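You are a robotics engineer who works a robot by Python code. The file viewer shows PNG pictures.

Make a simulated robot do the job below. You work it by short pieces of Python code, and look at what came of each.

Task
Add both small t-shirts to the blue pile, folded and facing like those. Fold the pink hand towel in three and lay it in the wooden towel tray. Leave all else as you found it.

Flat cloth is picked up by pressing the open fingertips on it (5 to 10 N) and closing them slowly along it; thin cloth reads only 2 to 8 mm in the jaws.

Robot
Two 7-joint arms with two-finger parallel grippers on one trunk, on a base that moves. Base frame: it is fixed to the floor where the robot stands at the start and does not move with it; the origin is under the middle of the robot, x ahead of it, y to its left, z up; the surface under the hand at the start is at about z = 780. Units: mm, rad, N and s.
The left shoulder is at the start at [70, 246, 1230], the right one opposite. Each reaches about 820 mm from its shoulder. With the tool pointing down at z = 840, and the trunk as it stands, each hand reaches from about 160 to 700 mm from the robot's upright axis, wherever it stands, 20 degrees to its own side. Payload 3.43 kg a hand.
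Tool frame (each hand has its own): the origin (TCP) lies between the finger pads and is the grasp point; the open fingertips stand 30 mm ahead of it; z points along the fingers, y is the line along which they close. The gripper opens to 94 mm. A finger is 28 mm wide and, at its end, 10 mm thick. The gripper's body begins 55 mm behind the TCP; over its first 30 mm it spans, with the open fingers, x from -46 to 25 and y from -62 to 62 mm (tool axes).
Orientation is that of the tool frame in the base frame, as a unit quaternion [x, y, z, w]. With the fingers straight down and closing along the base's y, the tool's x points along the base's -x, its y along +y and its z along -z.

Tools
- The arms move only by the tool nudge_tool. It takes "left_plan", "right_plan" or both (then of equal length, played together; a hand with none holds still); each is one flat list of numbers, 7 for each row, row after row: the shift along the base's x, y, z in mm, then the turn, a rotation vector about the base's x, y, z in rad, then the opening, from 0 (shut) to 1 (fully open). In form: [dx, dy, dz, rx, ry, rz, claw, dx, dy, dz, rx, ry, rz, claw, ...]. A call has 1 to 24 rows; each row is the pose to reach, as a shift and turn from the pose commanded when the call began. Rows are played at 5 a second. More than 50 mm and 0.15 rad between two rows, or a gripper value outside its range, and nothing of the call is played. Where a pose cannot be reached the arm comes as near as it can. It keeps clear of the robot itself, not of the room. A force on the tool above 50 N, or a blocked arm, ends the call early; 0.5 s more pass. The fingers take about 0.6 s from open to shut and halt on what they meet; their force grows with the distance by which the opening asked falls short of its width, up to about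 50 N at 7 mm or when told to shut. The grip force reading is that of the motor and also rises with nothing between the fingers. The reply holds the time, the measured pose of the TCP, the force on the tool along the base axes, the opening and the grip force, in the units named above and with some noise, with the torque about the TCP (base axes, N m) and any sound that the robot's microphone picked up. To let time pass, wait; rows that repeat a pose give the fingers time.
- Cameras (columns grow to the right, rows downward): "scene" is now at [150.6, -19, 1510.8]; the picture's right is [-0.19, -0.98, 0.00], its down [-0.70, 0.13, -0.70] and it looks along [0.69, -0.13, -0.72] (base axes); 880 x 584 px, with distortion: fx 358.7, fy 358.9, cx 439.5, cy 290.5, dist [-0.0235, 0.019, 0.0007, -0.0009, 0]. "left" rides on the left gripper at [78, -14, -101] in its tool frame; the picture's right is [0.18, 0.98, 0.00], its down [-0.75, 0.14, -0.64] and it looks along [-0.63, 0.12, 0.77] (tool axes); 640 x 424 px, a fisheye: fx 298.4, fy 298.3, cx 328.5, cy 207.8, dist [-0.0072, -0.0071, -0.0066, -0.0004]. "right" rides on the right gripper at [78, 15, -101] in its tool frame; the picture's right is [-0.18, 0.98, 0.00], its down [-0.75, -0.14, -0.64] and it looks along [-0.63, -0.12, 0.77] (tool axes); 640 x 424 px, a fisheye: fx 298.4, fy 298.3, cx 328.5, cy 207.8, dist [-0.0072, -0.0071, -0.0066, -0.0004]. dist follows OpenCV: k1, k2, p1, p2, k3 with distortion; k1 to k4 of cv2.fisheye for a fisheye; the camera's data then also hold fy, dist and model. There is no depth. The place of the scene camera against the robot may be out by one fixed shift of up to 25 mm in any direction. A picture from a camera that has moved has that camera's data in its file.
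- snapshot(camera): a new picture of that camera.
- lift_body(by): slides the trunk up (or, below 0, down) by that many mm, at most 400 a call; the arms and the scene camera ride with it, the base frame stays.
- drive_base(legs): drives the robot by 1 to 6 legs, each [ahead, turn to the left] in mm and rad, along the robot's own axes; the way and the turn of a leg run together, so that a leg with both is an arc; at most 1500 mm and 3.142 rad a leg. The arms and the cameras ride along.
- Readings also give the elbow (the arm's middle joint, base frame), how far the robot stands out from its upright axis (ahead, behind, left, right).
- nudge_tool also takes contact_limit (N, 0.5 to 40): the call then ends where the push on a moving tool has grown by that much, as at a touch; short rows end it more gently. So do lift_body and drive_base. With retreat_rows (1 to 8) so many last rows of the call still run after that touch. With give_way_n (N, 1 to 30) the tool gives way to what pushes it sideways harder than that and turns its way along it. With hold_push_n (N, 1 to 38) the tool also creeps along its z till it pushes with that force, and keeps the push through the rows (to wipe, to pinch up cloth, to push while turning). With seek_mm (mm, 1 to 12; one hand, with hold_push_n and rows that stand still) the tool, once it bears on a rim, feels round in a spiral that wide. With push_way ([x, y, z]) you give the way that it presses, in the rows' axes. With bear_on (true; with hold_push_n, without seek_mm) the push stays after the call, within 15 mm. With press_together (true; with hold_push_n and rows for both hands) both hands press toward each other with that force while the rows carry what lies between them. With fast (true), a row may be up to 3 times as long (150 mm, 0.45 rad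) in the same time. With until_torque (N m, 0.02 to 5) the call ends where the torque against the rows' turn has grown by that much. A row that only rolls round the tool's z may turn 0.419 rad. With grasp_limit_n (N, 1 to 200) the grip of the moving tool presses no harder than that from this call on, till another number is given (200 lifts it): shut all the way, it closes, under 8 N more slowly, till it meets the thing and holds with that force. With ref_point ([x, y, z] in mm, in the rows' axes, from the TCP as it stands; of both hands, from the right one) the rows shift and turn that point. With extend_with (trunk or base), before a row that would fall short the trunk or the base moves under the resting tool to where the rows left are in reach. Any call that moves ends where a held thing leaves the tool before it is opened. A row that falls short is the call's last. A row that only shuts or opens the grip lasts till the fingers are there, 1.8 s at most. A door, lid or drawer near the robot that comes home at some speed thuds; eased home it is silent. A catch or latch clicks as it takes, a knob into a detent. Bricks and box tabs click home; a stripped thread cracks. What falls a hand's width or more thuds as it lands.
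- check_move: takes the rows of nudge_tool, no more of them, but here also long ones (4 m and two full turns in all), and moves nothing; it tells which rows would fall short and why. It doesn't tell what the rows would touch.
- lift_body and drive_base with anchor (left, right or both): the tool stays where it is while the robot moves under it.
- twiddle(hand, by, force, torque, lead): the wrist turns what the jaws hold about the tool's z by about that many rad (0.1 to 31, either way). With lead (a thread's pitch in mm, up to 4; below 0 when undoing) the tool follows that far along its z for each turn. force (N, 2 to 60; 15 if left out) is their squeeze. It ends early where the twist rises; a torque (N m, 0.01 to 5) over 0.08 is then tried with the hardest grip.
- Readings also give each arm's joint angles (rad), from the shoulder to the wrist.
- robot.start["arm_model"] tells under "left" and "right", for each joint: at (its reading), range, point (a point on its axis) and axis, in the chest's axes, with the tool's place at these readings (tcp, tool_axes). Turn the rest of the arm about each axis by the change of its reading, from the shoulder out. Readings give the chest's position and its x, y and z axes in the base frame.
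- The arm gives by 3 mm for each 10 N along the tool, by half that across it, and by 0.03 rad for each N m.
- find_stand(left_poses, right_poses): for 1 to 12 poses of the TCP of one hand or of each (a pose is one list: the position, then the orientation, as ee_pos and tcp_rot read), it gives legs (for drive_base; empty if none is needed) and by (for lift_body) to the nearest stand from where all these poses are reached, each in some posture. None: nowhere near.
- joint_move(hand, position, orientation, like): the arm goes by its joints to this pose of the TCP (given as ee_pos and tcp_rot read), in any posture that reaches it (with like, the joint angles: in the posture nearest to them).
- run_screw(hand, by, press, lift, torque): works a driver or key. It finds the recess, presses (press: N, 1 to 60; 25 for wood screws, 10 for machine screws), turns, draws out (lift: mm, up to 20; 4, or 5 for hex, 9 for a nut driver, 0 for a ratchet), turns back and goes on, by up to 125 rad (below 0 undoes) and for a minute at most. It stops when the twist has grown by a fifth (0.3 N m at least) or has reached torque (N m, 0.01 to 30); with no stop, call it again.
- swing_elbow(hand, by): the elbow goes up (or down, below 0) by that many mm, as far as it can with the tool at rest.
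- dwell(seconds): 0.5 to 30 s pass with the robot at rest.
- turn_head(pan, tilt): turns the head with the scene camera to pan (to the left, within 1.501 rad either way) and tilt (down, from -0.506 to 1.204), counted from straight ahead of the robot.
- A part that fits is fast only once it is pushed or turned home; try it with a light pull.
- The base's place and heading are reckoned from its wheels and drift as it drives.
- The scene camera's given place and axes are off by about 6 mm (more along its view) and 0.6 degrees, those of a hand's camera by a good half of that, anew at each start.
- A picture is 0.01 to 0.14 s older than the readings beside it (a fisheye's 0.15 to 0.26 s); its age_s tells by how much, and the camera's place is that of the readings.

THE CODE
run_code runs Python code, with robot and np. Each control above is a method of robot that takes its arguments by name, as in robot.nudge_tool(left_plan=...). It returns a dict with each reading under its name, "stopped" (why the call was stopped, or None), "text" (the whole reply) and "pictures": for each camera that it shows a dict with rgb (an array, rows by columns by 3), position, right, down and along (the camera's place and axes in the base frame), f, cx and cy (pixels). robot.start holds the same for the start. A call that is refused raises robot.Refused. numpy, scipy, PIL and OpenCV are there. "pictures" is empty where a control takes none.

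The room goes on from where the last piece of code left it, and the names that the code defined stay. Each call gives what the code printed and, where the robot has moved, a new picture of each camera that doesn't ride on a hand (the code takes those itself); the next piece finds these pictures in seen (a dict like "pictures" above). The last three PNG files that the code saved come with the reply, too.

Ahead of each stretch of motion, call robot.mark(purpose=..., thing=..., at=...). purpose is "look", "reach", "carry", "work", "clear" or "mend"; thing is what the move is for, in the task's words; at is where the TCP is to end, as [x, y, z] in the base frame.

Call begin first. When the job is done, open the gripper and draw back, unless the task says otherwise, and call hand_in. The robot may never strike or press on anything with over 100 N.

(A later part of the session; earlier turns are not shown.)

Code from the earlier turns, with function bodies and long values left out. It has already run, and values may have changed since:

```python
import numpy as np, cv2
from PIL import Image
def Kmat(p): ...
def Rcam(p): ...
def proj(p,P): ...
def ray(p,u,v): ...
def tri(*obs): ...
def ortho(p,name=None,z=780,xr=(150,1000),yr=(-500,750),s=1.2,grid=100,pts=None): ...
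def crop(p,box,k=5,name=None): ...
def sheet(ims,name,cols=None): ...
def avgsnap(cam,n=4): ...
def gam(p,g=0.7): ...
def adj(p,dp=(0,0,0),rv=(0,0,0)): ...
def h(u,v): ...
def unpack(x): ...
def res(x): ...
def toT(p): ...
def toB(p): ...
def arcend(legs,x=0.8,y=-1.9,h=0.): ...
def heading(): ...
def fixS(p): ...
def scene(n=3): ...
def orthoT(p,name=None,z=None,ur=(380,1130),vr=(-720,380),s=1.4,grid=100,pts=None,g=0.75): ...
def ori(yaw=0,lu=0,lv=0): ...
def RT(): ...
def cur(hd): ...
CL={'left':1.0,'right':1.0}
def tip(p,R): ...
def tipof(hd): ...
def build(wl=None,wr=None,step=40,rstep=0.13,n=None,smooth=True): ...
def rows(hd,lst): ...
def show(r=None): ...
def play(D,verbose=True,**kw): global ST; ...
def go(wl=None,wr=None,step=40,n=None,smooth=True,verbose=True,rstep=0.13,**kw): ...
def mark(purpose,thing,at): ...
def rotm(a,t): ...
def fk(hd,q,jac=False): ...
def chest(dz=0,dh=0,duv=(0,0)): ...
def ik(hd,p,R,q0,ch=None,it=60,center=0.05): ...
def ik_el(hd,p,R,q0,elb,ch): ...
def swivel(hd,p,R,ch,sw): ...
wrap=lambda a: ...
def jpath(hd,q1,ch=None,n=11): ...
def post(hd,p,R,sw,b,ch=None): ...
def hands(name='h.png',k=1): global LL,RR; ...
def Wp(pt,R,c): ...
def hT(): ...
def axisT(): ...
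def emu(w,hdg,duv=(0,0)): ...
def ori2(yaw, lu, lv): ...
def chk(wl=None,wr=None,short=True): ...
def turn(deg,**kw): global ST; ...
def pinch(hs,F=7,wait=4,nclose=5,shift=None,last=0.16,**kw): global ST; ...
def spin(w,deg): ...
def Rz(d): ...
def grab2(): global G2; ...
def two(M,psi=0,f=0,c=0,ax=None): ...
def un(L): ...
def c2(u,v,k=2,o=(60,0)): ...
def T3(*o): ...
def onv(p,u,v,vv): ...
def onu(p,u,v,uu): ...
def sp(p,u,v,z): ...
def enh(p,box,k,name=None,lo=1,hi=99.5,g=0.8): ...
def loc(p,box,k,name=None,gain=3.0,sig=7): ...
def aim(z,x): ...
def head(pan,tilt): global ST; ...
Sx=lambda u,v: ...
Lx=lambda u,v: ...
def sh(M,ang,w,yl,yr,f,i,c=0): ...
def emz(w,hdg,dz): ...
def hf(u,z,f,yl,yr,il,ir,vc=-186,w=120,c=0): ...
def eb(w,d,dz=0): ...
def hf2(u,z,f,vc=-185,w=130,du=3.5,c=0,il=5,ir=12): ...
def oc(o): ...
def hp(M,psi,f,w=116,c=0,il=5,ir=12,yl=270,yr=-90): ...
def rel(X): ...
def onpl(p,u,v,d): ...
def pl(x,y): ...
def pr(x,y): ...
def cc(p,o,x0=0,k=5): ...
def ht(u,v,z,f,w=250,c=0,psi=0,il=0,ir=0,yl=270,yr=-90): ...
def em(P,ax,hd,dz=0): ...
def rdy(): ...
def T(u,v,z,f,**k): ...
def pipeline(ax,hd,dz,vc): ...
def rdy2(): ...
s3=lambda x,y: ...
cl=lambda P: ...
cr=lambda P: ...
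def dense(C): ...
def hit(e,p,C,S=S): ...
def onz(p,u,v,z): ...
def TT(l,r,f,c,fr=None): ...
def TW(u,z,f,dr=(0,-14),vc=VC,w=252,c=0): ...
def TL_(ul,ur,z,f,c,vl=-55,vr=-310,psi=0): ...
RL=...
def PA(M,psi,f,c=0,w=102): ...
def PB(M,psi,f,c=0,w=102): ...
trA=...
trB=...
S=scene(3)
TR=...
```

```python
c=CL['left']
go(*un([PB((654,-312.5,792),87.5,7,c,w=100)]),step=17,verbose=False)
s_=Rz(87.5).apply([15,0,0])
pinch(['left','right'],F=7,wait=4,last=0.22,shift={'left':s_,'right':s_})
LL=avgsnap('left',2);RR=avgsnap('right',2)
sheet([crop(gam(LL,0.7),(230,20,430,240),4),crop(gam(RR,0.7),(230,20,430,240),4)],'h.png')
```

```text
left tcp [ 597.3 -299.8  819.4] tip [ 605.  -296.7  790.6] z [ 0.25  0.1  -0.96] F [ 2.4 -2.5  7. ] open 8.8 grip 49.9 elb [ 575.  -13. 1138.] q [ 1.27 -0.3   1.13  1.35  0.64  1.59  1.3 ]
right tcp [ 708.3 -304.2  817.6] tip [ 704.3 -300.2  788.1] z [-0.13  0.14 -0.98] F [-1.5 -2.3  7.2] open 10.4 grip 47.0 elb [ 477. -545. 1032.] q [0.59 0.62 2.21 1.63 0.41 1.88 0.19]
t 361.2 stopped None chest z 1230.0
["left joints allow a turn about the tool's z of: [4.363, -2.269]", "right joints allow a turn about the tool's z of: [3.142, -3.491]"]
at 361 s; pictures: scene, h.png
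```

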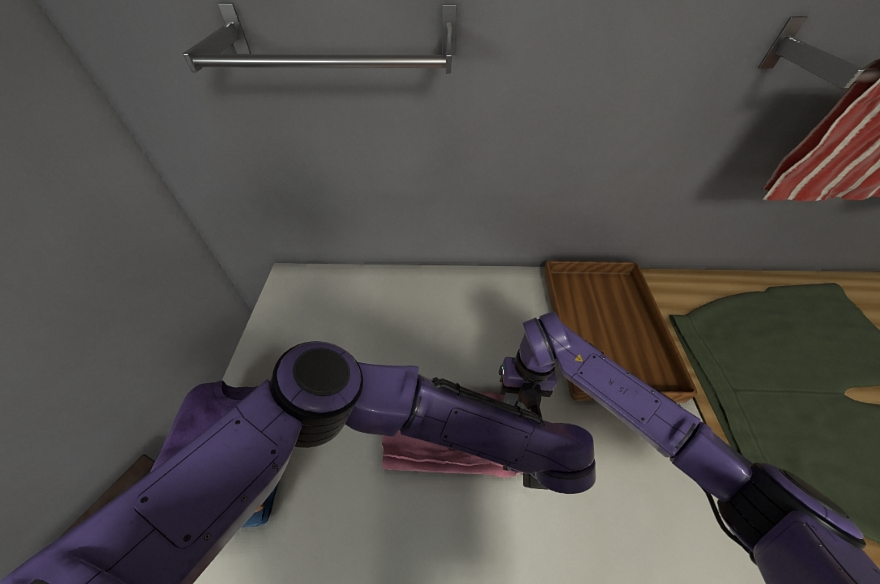

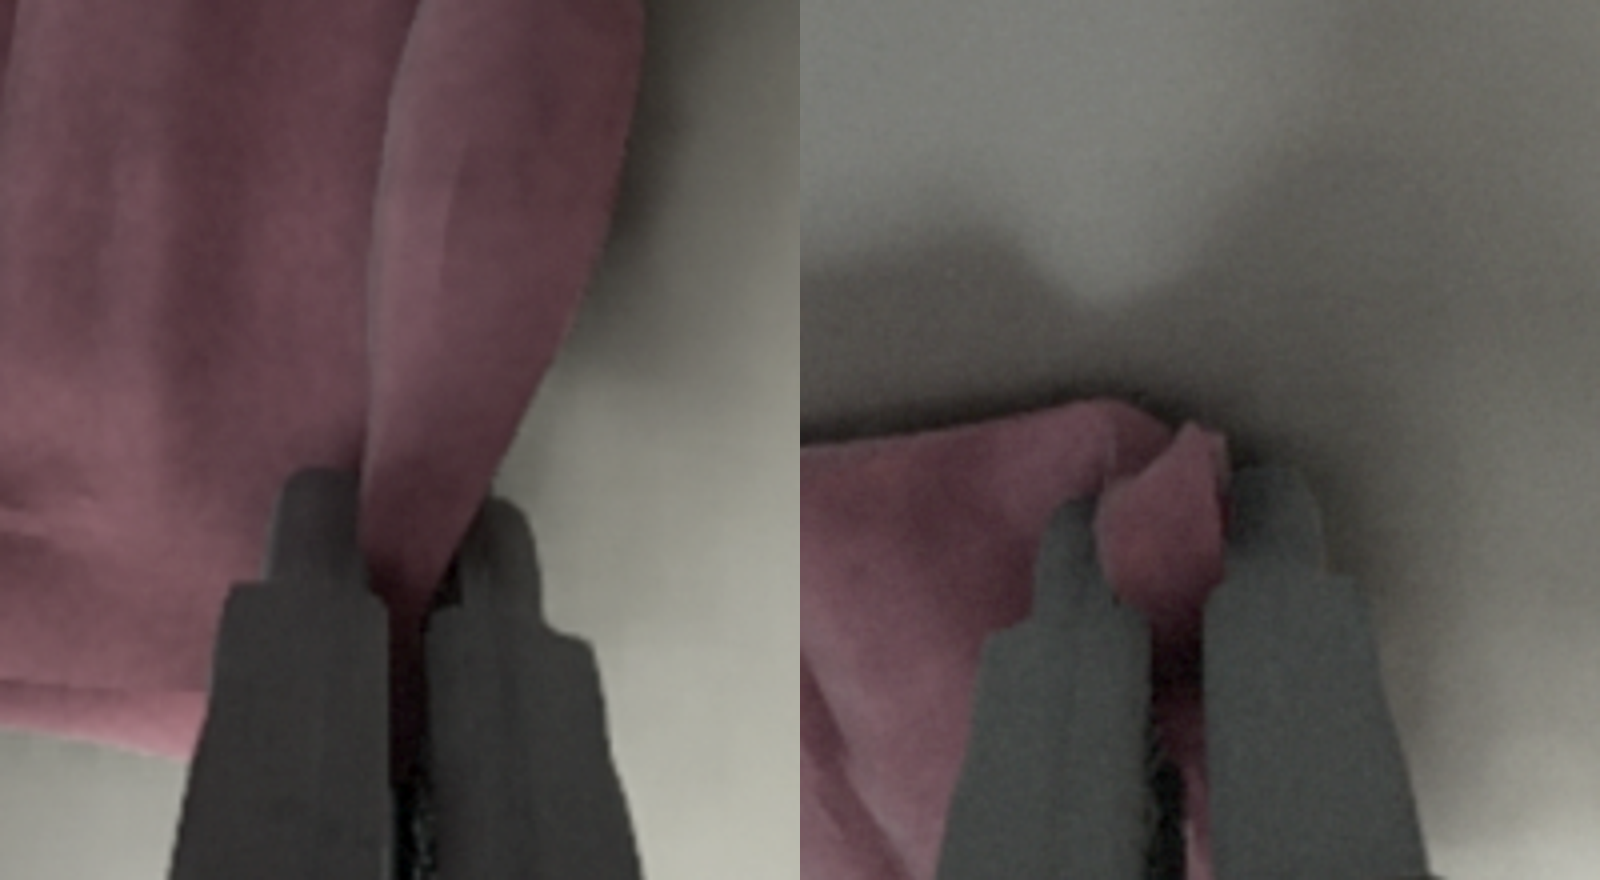

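```python
W_=float(np.linalg.norm((tipof('left')-tipof('right'))[:2]));print(W_)
PBw=lambda M,psi,f,c=0:PB(M,psi,f,c,w=W_)
AX,HD=(348,-173),-25
pre=em([PBw((890,-520,1105),0,45)],AX,HD)
LF=[PBw((655,-290,830),87.5,8),PBw((657,-250,900),86,12),PBw((670,-200,985),78,19),PBw((735,-185,1065),56,31)]+pre
P=[PBw((u,-557,z),0,f) for u,z,f in((1015,1100,55),(1015,1040,55),(900,920,38),(803,797,12),(780,860,5))]
mark('carry','pink hand towel (folded, to the tray)',(797,-557,826))
if chk(*un(LF+em(P,AX,HD))):
    go(*un(LF),step=28,rstep=0.11)
    S=scene(3);crop(gam(S,0.7),(350,150,650,420),4,'s.png');hands('h.png',1)
```

```text
99.39242411866874
every row is in reach
left tcp [ 846.9 -190.1 1122.4] tip [ 868.7 -187.6 1101.9] z [ 0.72  0.08 -0.68] F [ 0.2  1.  -1.4] open 8.0 grip 46.1 elb [ 589.   94. 1344.] q [ 2.02  0.08  1.16  1.53  0.77  1.45 -0.07]
right tcp [ 893.9 -290.7 1122.6] tip [ 910.9 -277.9 1101.5] z [ 0.57  0.42 -0.7 ] F [ 0.3  0.8 -0.6] open 10.0 grip 43.9 elb [ 540. -576. 1154.] q [1.16 0.75 2.18 1.67 0.81 1.33 1.49]
t 365.8 stopped None chest z 1229.4
["left joints allow a turn about the tool's z of: [3.142, -4.363]", "right joints allow a turn about the tool's z of: [1.745, -4.712]"]
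at 366 s; pictures: scene, s.png, h.png
```

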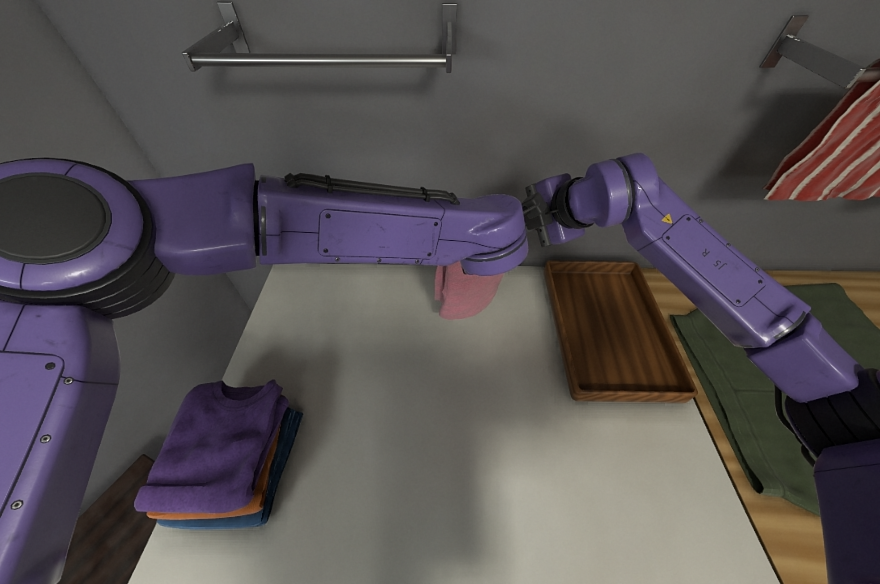

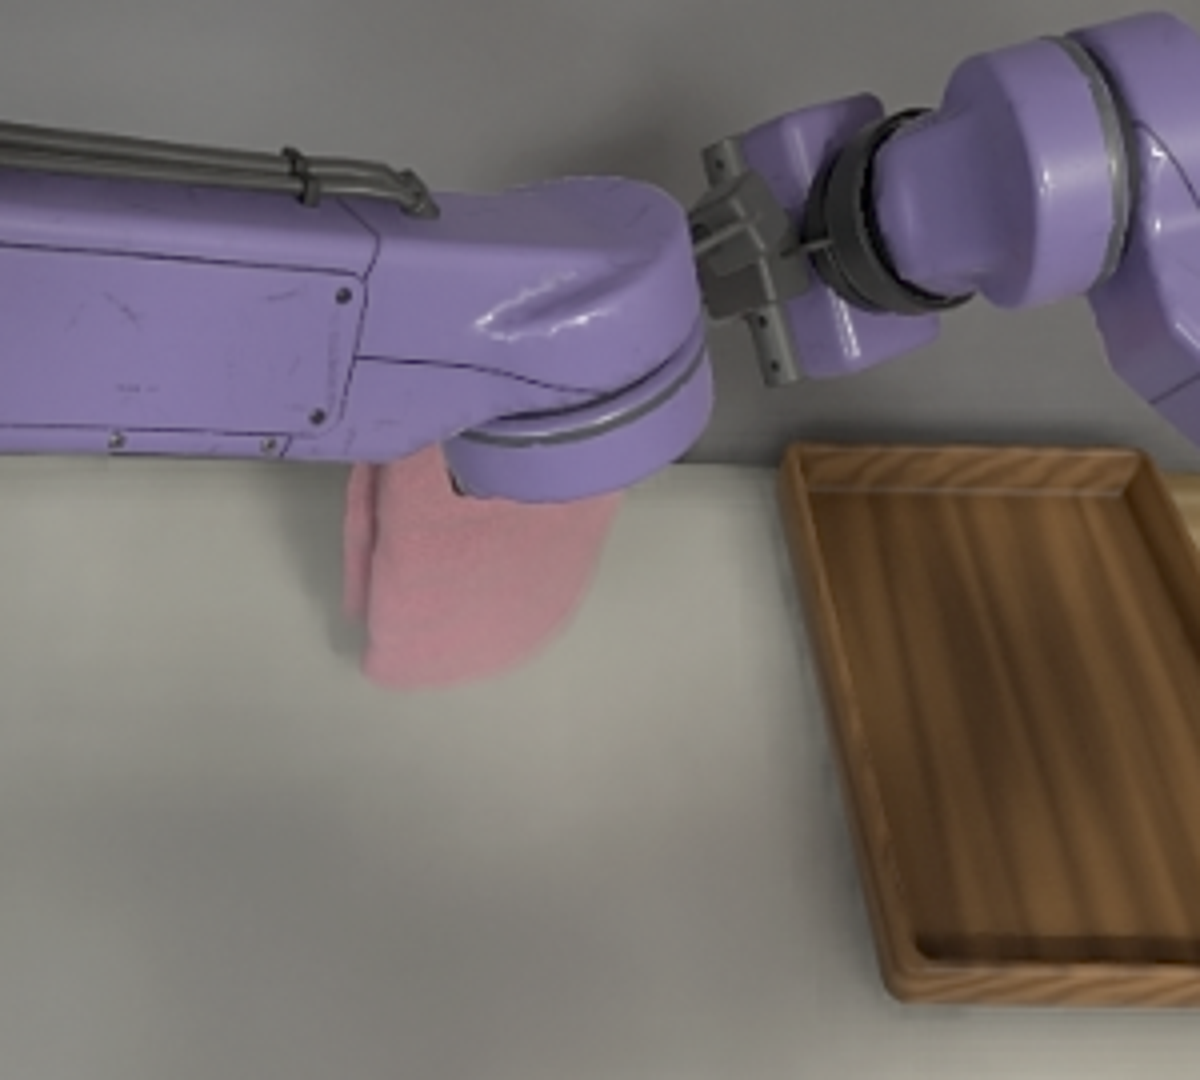

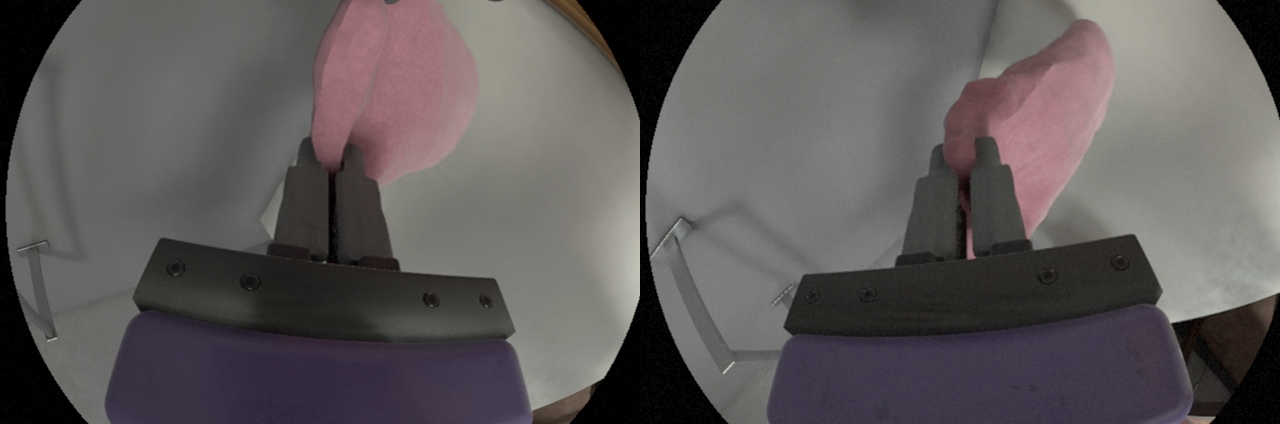

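```python
S=scene(4);LL=avgsnap('left',3);RR=avgsnap('right',3);SA,LA,RA=S,LL,RR
crop(gam(S,0.7),(420,240,710,420),5,'s.png')
sheet([crop(gam(LL,0.7),(290,0,510,220),4),crop(gam(RR,0.7),(280,0,500,260),4)],'h.png')
orthoT(S,'o.png',z=835,ur=(680,1160),vr=(-740,-380),s=2,grid=20)
```

```text
at 368 s; pictures: s.png, h.png, o.png
```

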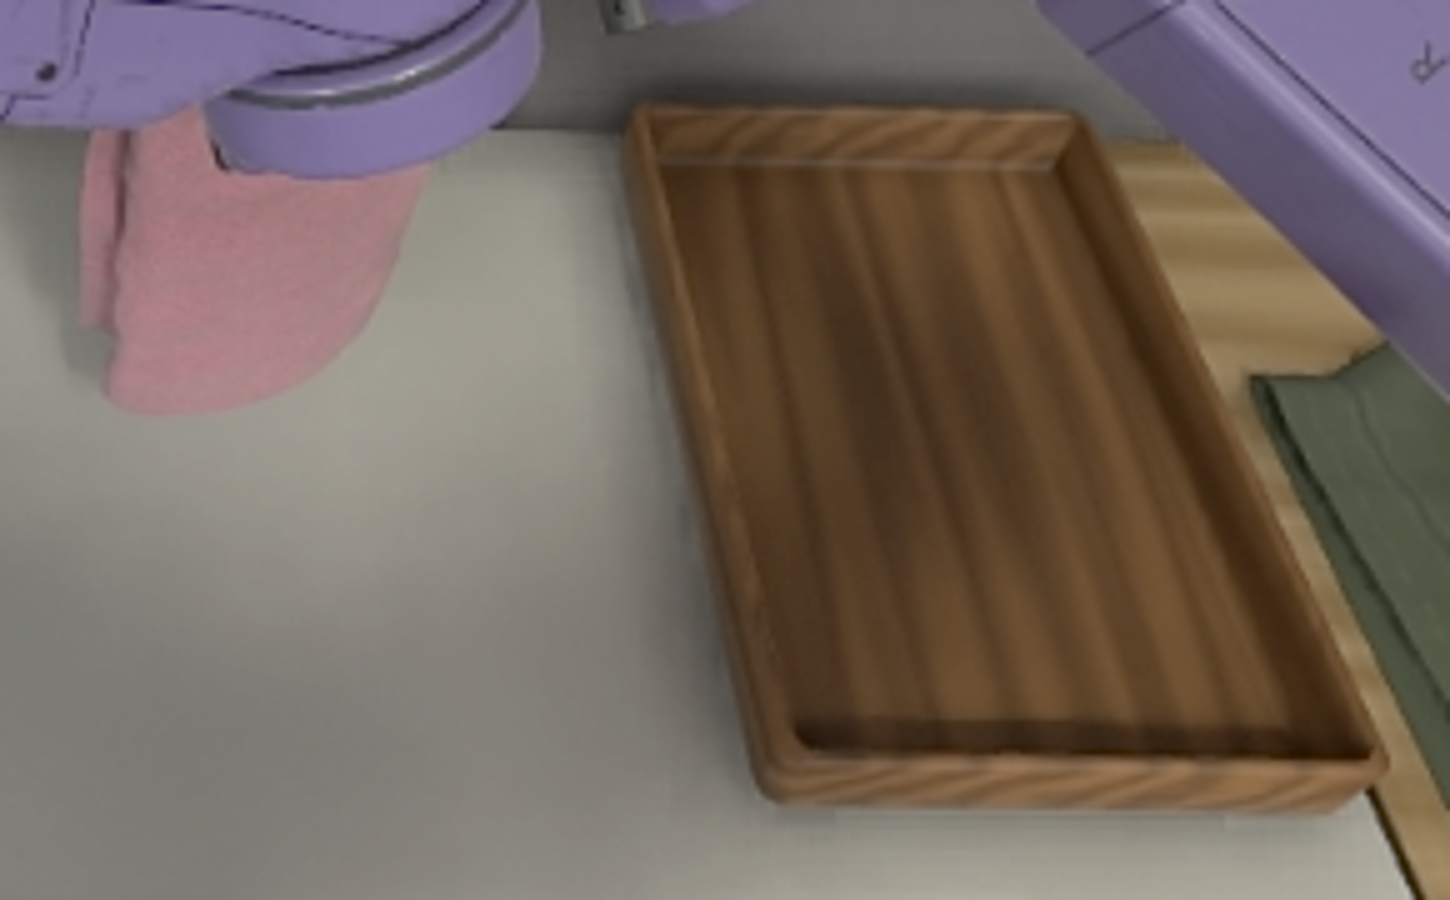

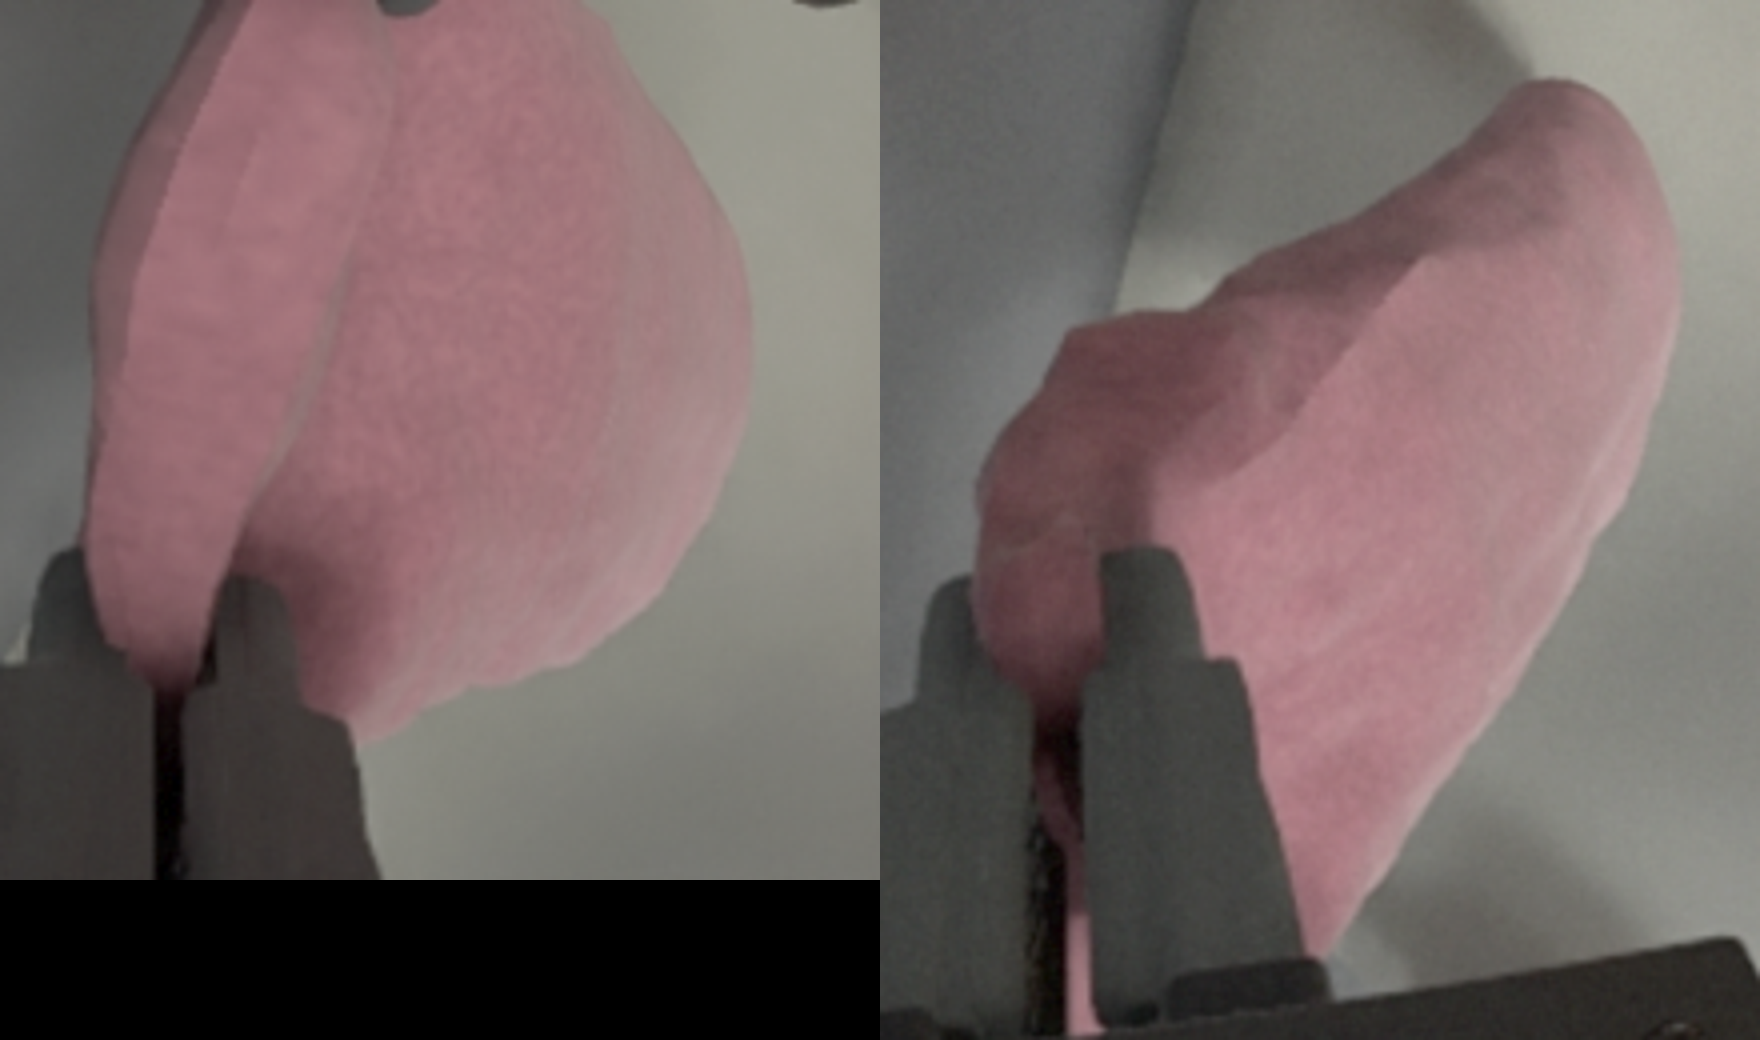

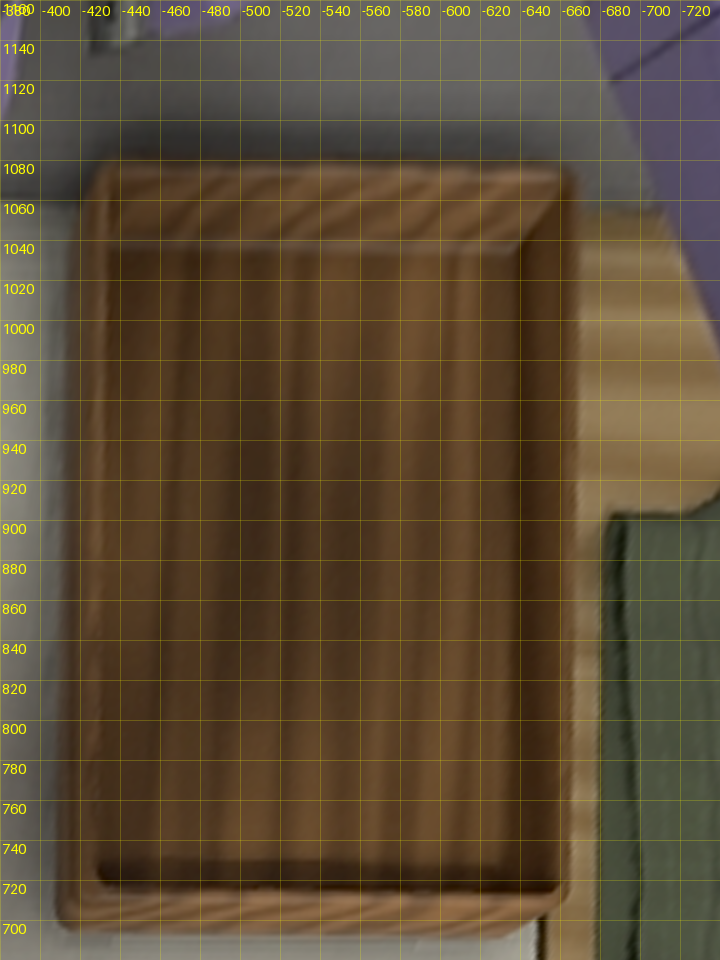

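```python
print(T3((S,443,320),(LL,452,150)))
M=(tipof('left')+tipof('right'))/2;print(M.round())
for z in(820,835,850): print(z,[onz(S,x,y,z)[:2].tolist() for x,y in((443,320),(460,322),(480,316),(493,304),(437,305))],'|L',[onz(LL,x,y,z)[:2].tolist() for x,y in((452,150),(478,85),(443,6))],'|R',[onz(RR,x,y,z)[:2].tolist() for x,y in((445,20),(478,60),(465,125))])
```

```text
(array([ 881., -160.,  836.]), [2.1, 3.6])
[ 890. -233. 1102.]
820 [[896.0, -156.0], [890.0, -196.0], [908.0, -244.0], [944.0, -278.0], [940.0, -142.0]] |L [[882.0, -160.0], [913.0, -251.0], [1022.0, -313.0]] |R [[970.0, -255.0], [910.0, -234.0], [875.0, -135.0]]
835 [[885.0, -156.0], [880.0, -195.0], [897.0, -242.0], [932.0, -275.0], [928.0, -142.0]] |L [[879.0, -165.0], [909.0, -252.0], [1014.0, -311.0]] |R [[966.0, -261.0], [908.0, -241.0], [875.0, -146.0]]
850 [[874.0, -156.0], [869.0, -194.0], [886.0, -240.0], [920.0, -272.0], [917.0, -142.0]] |L [[876.0, -169.0], [904.0, -253.0], [1006.0, -309.0]] |R [[962.0, -268.0], [906.0, -248.0], [875.0, -158.0]]
at 368 s; pictures: none, as the robot has not moved
```

```python
pre2=em([PBw((915,-530,1130),0,48)],AX,HD)
go(*un(pre2),step=20,verbose=False)
ST=robot.drive_base(legs=[[100,float(np.radians(-25-hT()))]]);print(axisT().round(),round(hT(),1),ST['stopped']);show()
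S=scene(3);Image.fromarray(gam(S,0.75)['rgb']).save('s.png');hands('h.png',1)
P=[PBw((u,-557,z),0,f) for u,z,f in((1025,1100,57),(1022,1045,57),(960,1000,48),(880,925,35),(825,850,22),(798,800,12),(775,850,5))]
chk(*un(P))
```

```text
[ 349. -172.    0.] -24.7 None
left tcp [ 894.6 -469.1 1148.8] tip [ 916.3 -476.1 1129.3] z [ 0.72 -0.23 -0.65] F [ 0.6 -0.1 -1.2] open 7.6 grip 43.6 elb [ 752.  -96. 1349.] q [ 2.04  0.06  1.16  1.44  0.78  1.43 -0.14]
right tcp [ 895.2 -579.9 1149.2] tip [ 917.2 -575.5 1129.3] z [ 0.73  0.15 -0.66] F [ 0.6  0.8 -0.9] open 9.8 grip 43.6 elb [ 446. -672. 1162.] q [1.21 0.7  2.2  1.58 0.82 1.3  1.44]
t 371.6 stopped None chest z 1229.4
every row is in reach
at 372 s; pictures: scene, s.png, h.png
```

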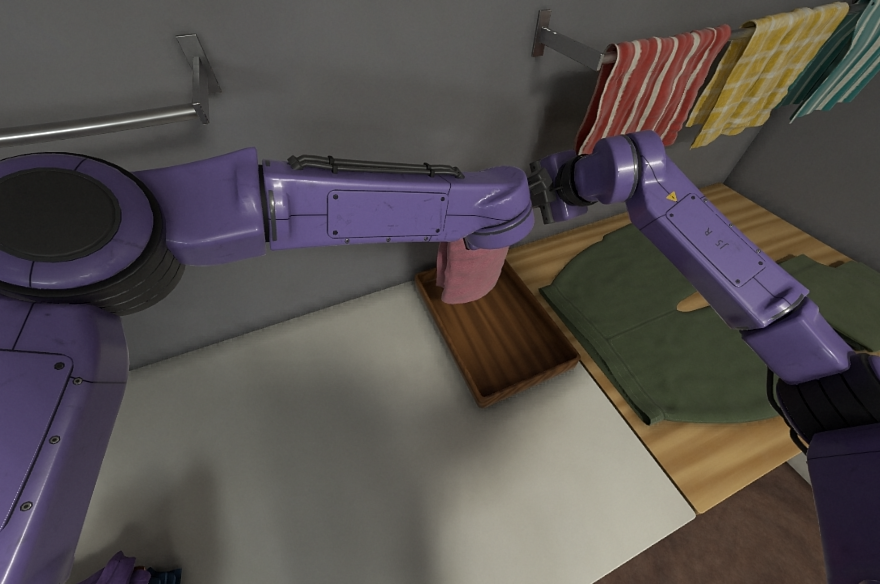

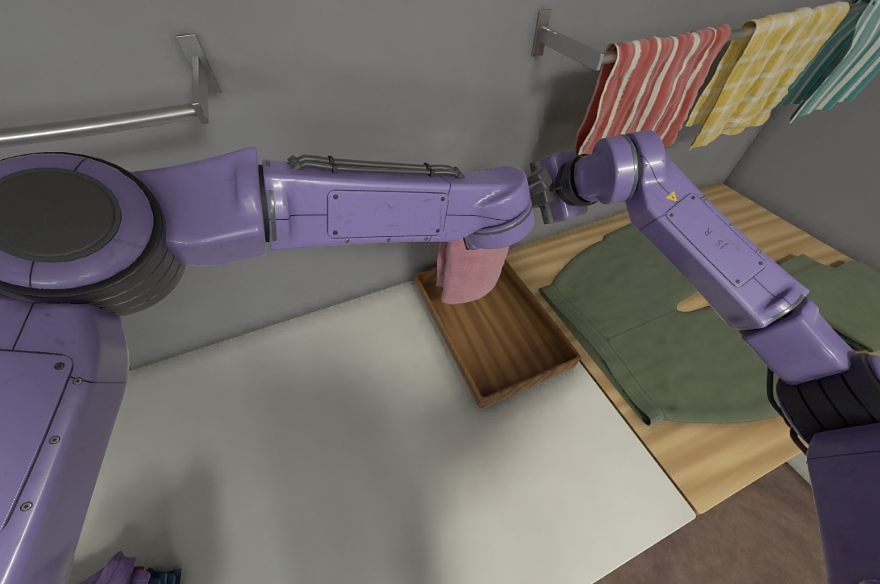

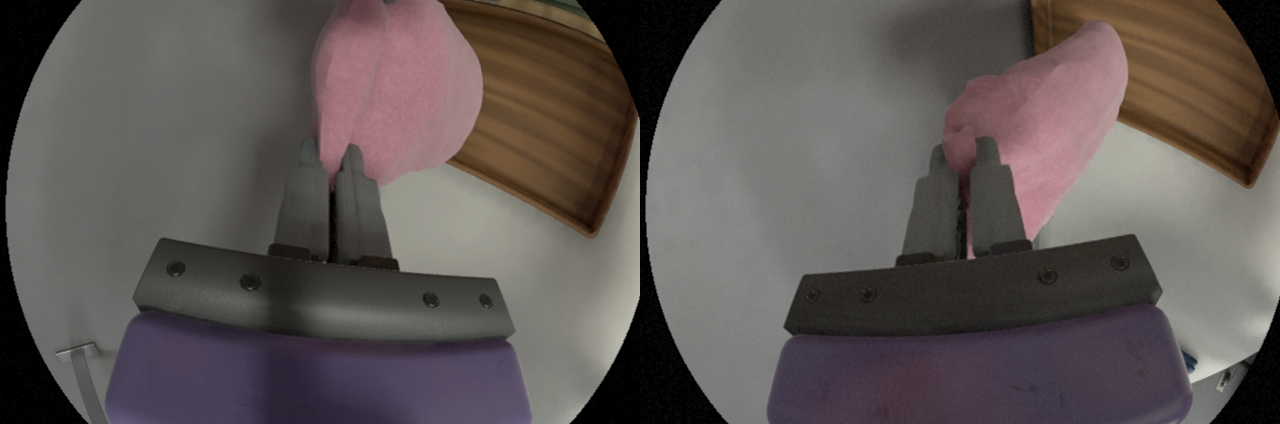

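```python
S=scene(3);LL=avgsnap('left',2);RR=avgsnap('right',2);SB=S
print('striped corner',T3((S,577,154),(SA,765,198)),'bracket',T3((S,603,62),(SA,858,75)))
print('near-left rim inner',T3((S,484,398),(LL,592,233),(RR,608,182),(SA,580,389)))
orthoT(S,'o.png',z=820,ur=(680,1160),vr=(-740,-380),s=2,grid=20)
crop(gam(S,0.7),(400,230,600,420),5,'s.png')
```

```text
striped corner (array([ 1687., -1524.,   608.]), [0.4, 0.4]) bracket (array([ 883., -649., 1343.]), [2.6, 4.0])
near-left rim inner (array([ 727., -437.,  818.]), [3.4, 2.0, 4.2, 0.7])
at 372 s; pictures: o.png, s.png
```

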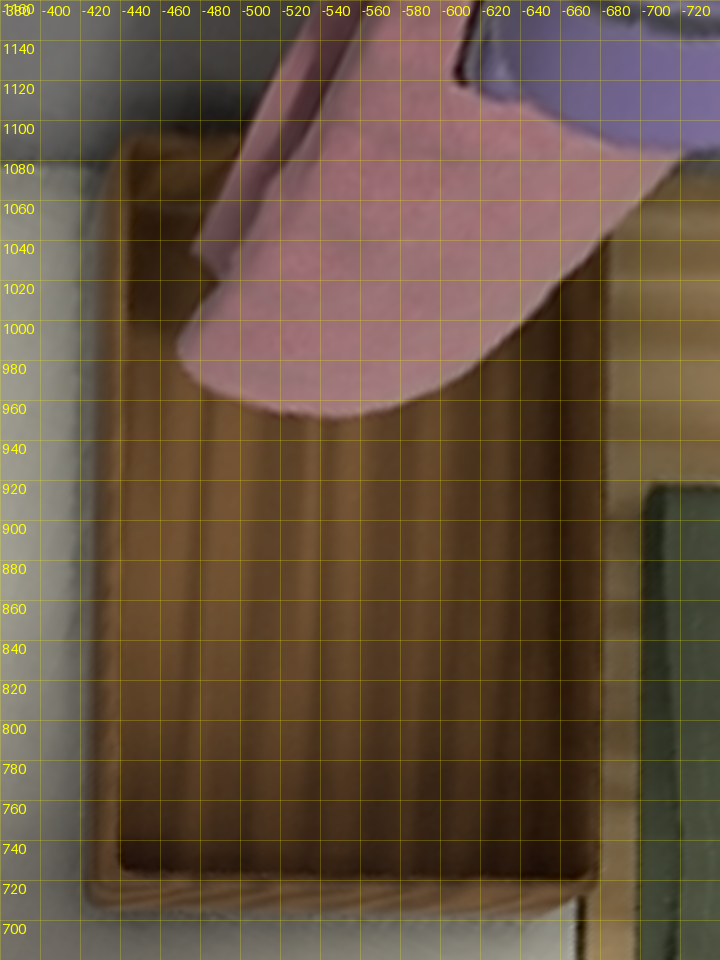

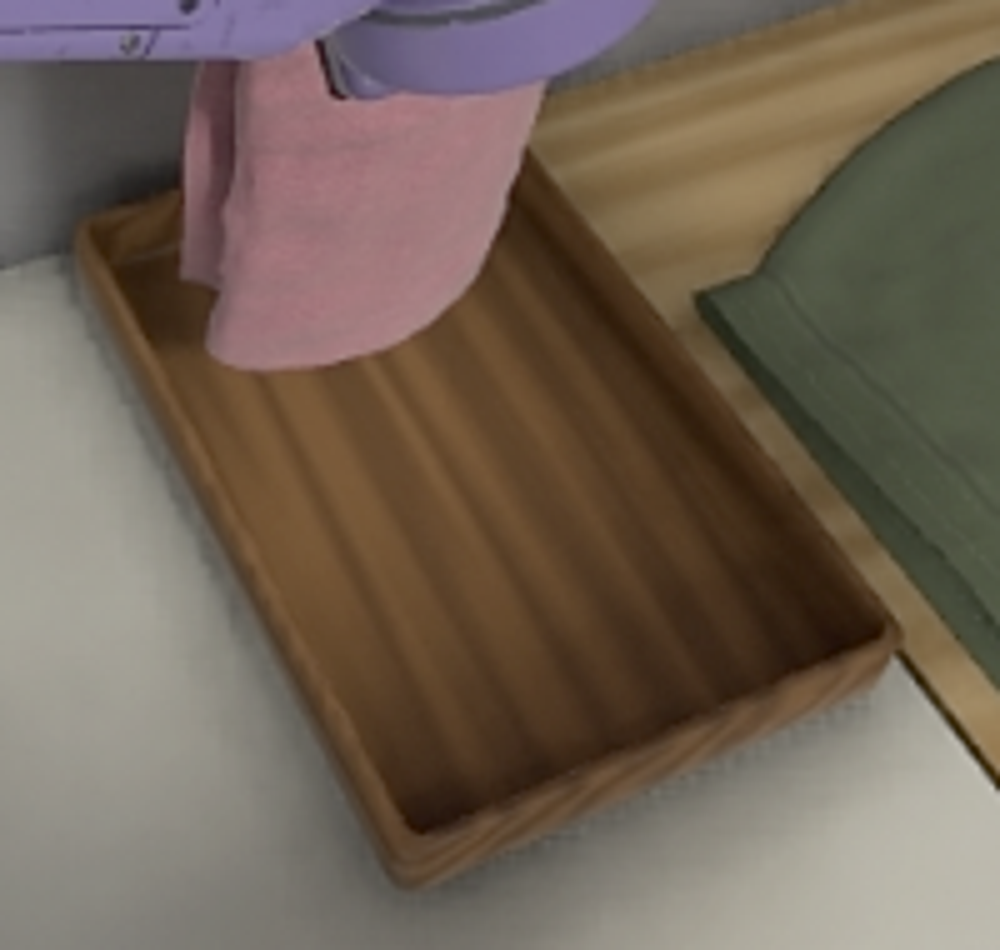

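```python
for u in(950,985): print(u,onu(S,577,154,u),onu(SA,765,198,u),onu(S,603,62,u),onu(SA,858,75,u))
print('wall plate',onu(S,541,35,1121),onu(SA,785,40,1121))
for w in P: print([toT(toB(w[1][0]+w[1][1].apply([78,15,-101]))).round()])
```

```text
950 [ 950. -730. 1162.] [ 950. -733. 1126.] [ 950. -724. 1315.] [ 950. -714. 1320.]
985 [ 985. -768. 1135.] [ 985. -771. 1101.] [ 985. -762. 1300.] [ 985. -751. 1308.]
wall plate [1121. -731. 1310.] [1121. -727. 1317.]
[array([ 917., -702., 1152.])]
[array([ 914., -702., 1097.])]
[array([ 862., -702., 1068.])]
[array([ 800., -702., 1014.])]
[array([ 767., -702.,  955.])]
[array([ 759., -702.,  913.])]
[array([ 750., -702.,  967.])]
at 372 s; pictures: none, as the robot has not moved
```

```python
P=[PBw((u,v,z),0,f) for u,v,z,f in((985,-553,1105,54),(1018,-560,1072,57),(1012,-560,1042,56),(962,-560,1000,48),(885,-560,926,35),(828,-560,853,22),(802,-560,806,12))]
if chk(*un(P)):
    go(*un(P[:5]),step=22,rstep=0.11)
    S=scene(3);crop(gam(S,0.7),(380,210,620,420),4,'s.png');hands('h.png',1)
```

```text
every row is in reach
left tcp [ 867.6 -503.2  950.4] tip [ 884.4 -510.4  926.6] z [ 0.56 -0.24 -0.79] F [ 1.   1.3 -0.6] open 7.2 grip 43.1 elb [ 751. -146. 1229.] q [ 1.62 -0.1   1.1   1.16  0.76  1.22 -0.01]
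right tcp [ 867.4 -612.8  950.5] tip [ 884.7 -608.7  926.3] z [ 0.57  0.14 -0.81] F [ 0.4 -0.4 -0.6] open 9.6 grip 43.6 elb [ 424. -667. 1117.] q [1.01 0.73 2.03 1.42 0.91 1.1  1.38]
t 376.2 stopped None chest z 1229.6
["left joints allow a turn about the tool's z of: [3.142, -3.84]", "right joints allow a turn about the tool's z of: [1.92, -4.538]"]
at 376 s; pictures: scene, s.png, h.png
```

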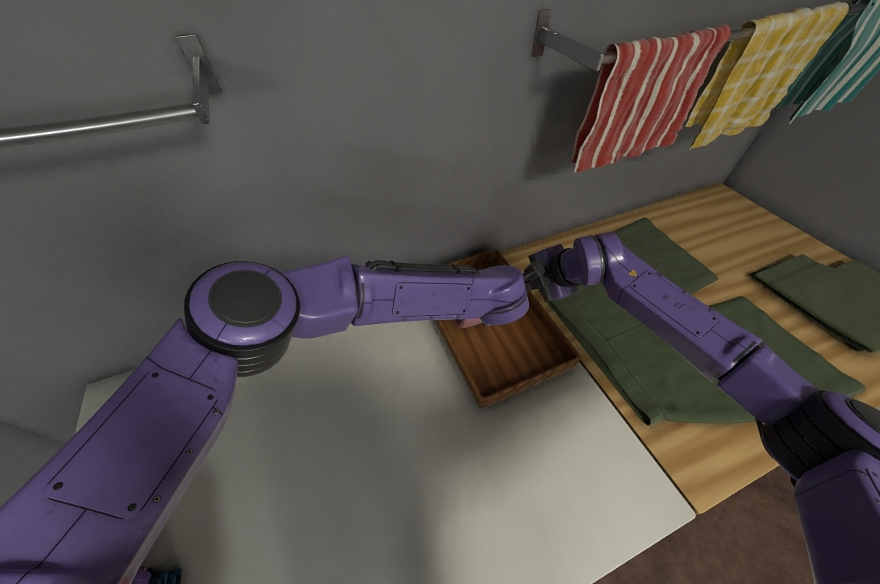

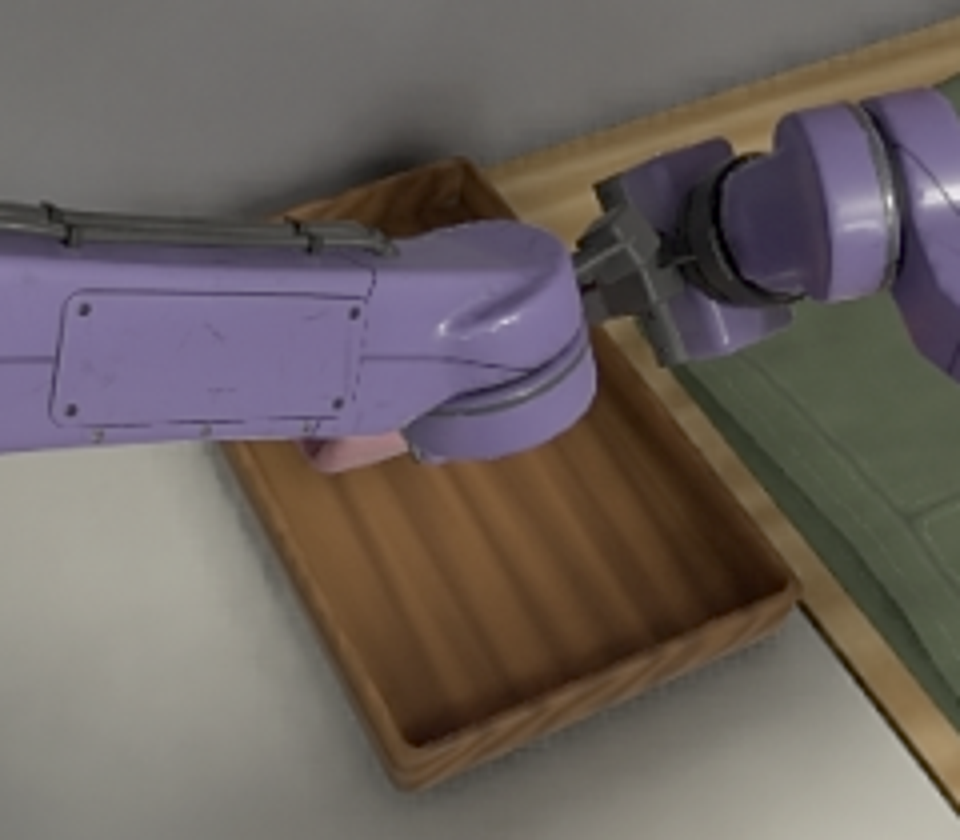

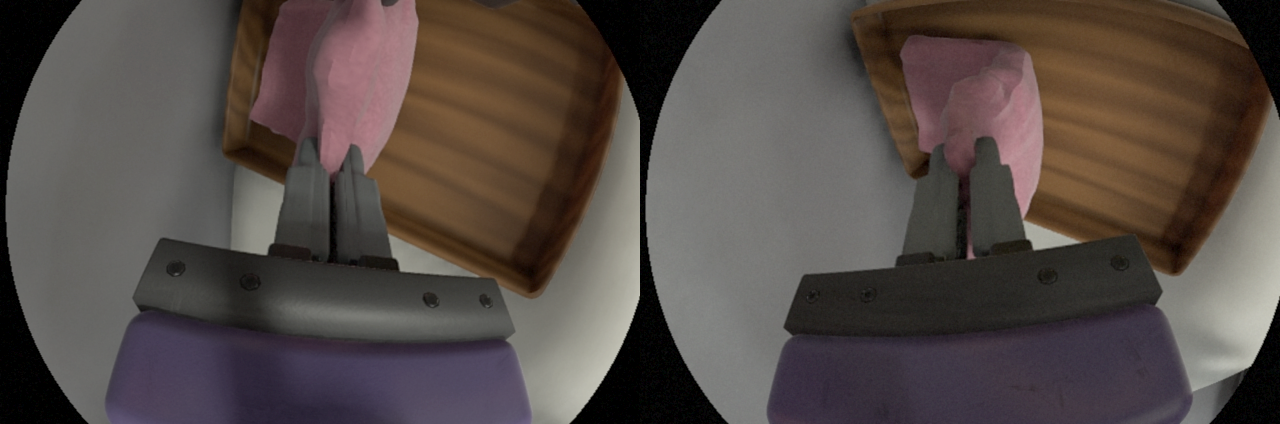

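```python
LL=avgsnap('left',3);RR=avgsnap('right',3)
sheet([orthoT(LL,None,z=793,ur=(700,1110),vr=(-700,-410),s=2,grid=20),orthoT(RR,None,z=793,ur=(700,1110),vr=(-700,-410),s=2,grid=20)],'o.png')
print(T3((LL,251,119),(RR,279,150)),T3((LL,281,6),(RR,262,50)))
```

```text
(array([1058., -490.,  818.]), [3.1, 2.7]) (array([1047., -623.,  807.]), [1.0, 1.1])
at 376 s; pictures: o.png
```

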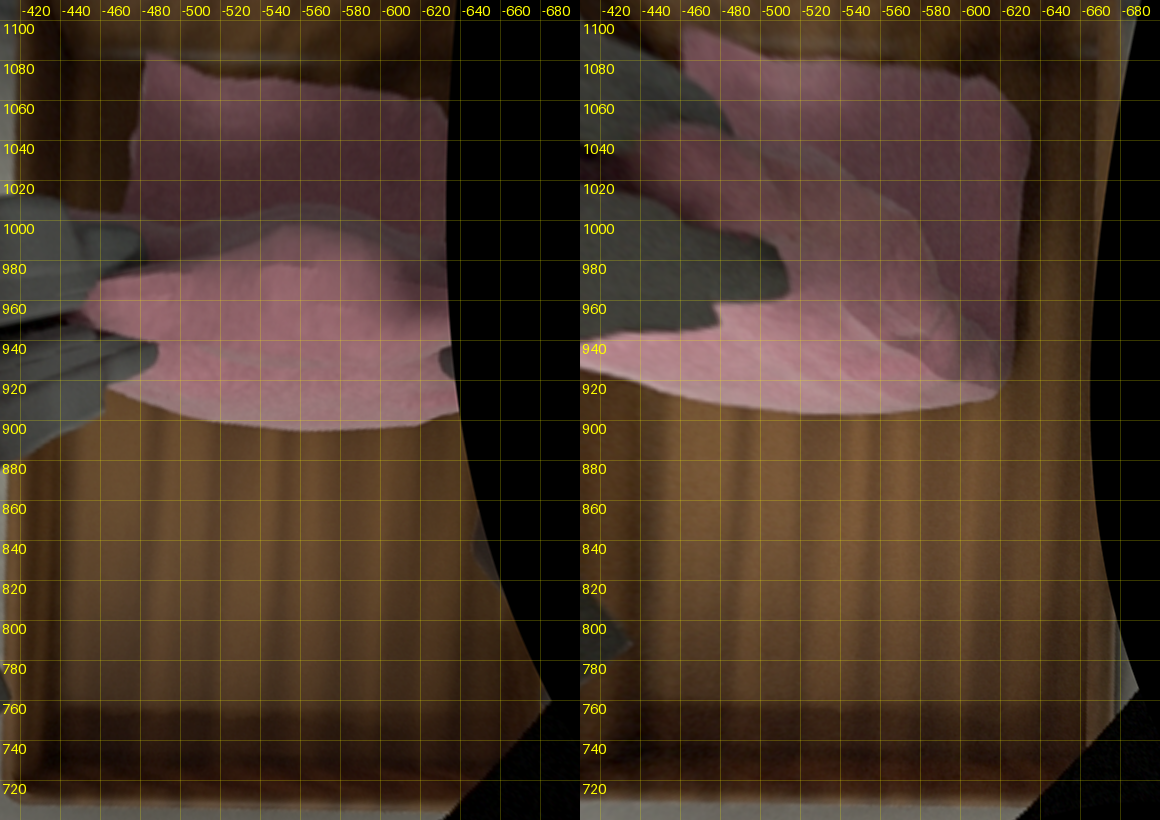

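```python
P2=[PBw((828,-559,856),0,23),PBw((803,-558,817),0,14),PBw((796,-558,801),0,9)]
RL=[PBw((788,-558,800),0,8,.27),PBw((777,-558,799),0,6,.5),PBw((775,-558,835),0,6,.5),PB((745,-555,915),0,12,.5,w=130)]
if chk(*un(P2+RL)):
    go(*un(P2),step=20,rstep=0.11,contact_limit=6)
    if not ST['stopped']:
        mark('clear','pink hand towel',(739,-555,944))
        go(*un(RL),n=[2,2,2,3])
    S=scene(3);crop(gam(S,0.7),(380,210,620,420),4,'s.png');hands('h.png',1)
```

```text
every row is in reach
left tcp [ 791.9 -499.9  831. ] tip [ 796.5 -507.4  802.3] z [ 0.15 -0.25 -0.96] F [ 0.2 -1.2  2.5] open 7.2 grip 42.3 elb [ 736. -145. 1146.] q [ 1.31 -0.11  1.22  0.98  1.03  1.08 -0.2 ]
right tcp [ 791.2 -611.4  831.4] tip [ 795.8 -607.2  802.1] z [ 0.15  0.14 -0.98] F [0.2 0.9 0.2] open 9.6 grip 42.3 elb [ 439. -653. 1104.] q [1.   0.66 1.84 1.23 0.92 1.39 1.25]
t 382.6 stopped None chest z 1229.3
["left joints allow a turn about the tool's z of: [2.793, -3.665]", "right joints allow a turn about the tool's z of: [2.094, -4.363]"]
left tcp [ 739.1 -482.7  942.1] tip [ 745.1 -489.9  913.6] z [ 0.2  -0.24 -0.95] F [-0.7  0.2 -0.4] open 47.2 grip 0.0 elb [ 767. -123. 1222.] q [1.57 0.   1.26 1.45 0.95 1.31 0.02]
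right tcp [ 739.6 -624.7  942.9] tip [ 745.6 -620.5  913.8] z [ 0.2   0.14 -0.97] F [-0.3 -1.  -0.7] open 46.8 grip 0.1 elb [ 369. -698. 1151.] q [1.07 0.97 1.92 1.67 0.93 1.54 1.32]
t 385.1 stopped None chest z 1231.4
["left joints allow a turn about the tool's z of: [3.142, -3.84]", "right joints allow a turn about the tool's z of: [1.92, -4.363]"]
at 385 s; pictures: scene, s.png, h.png
```

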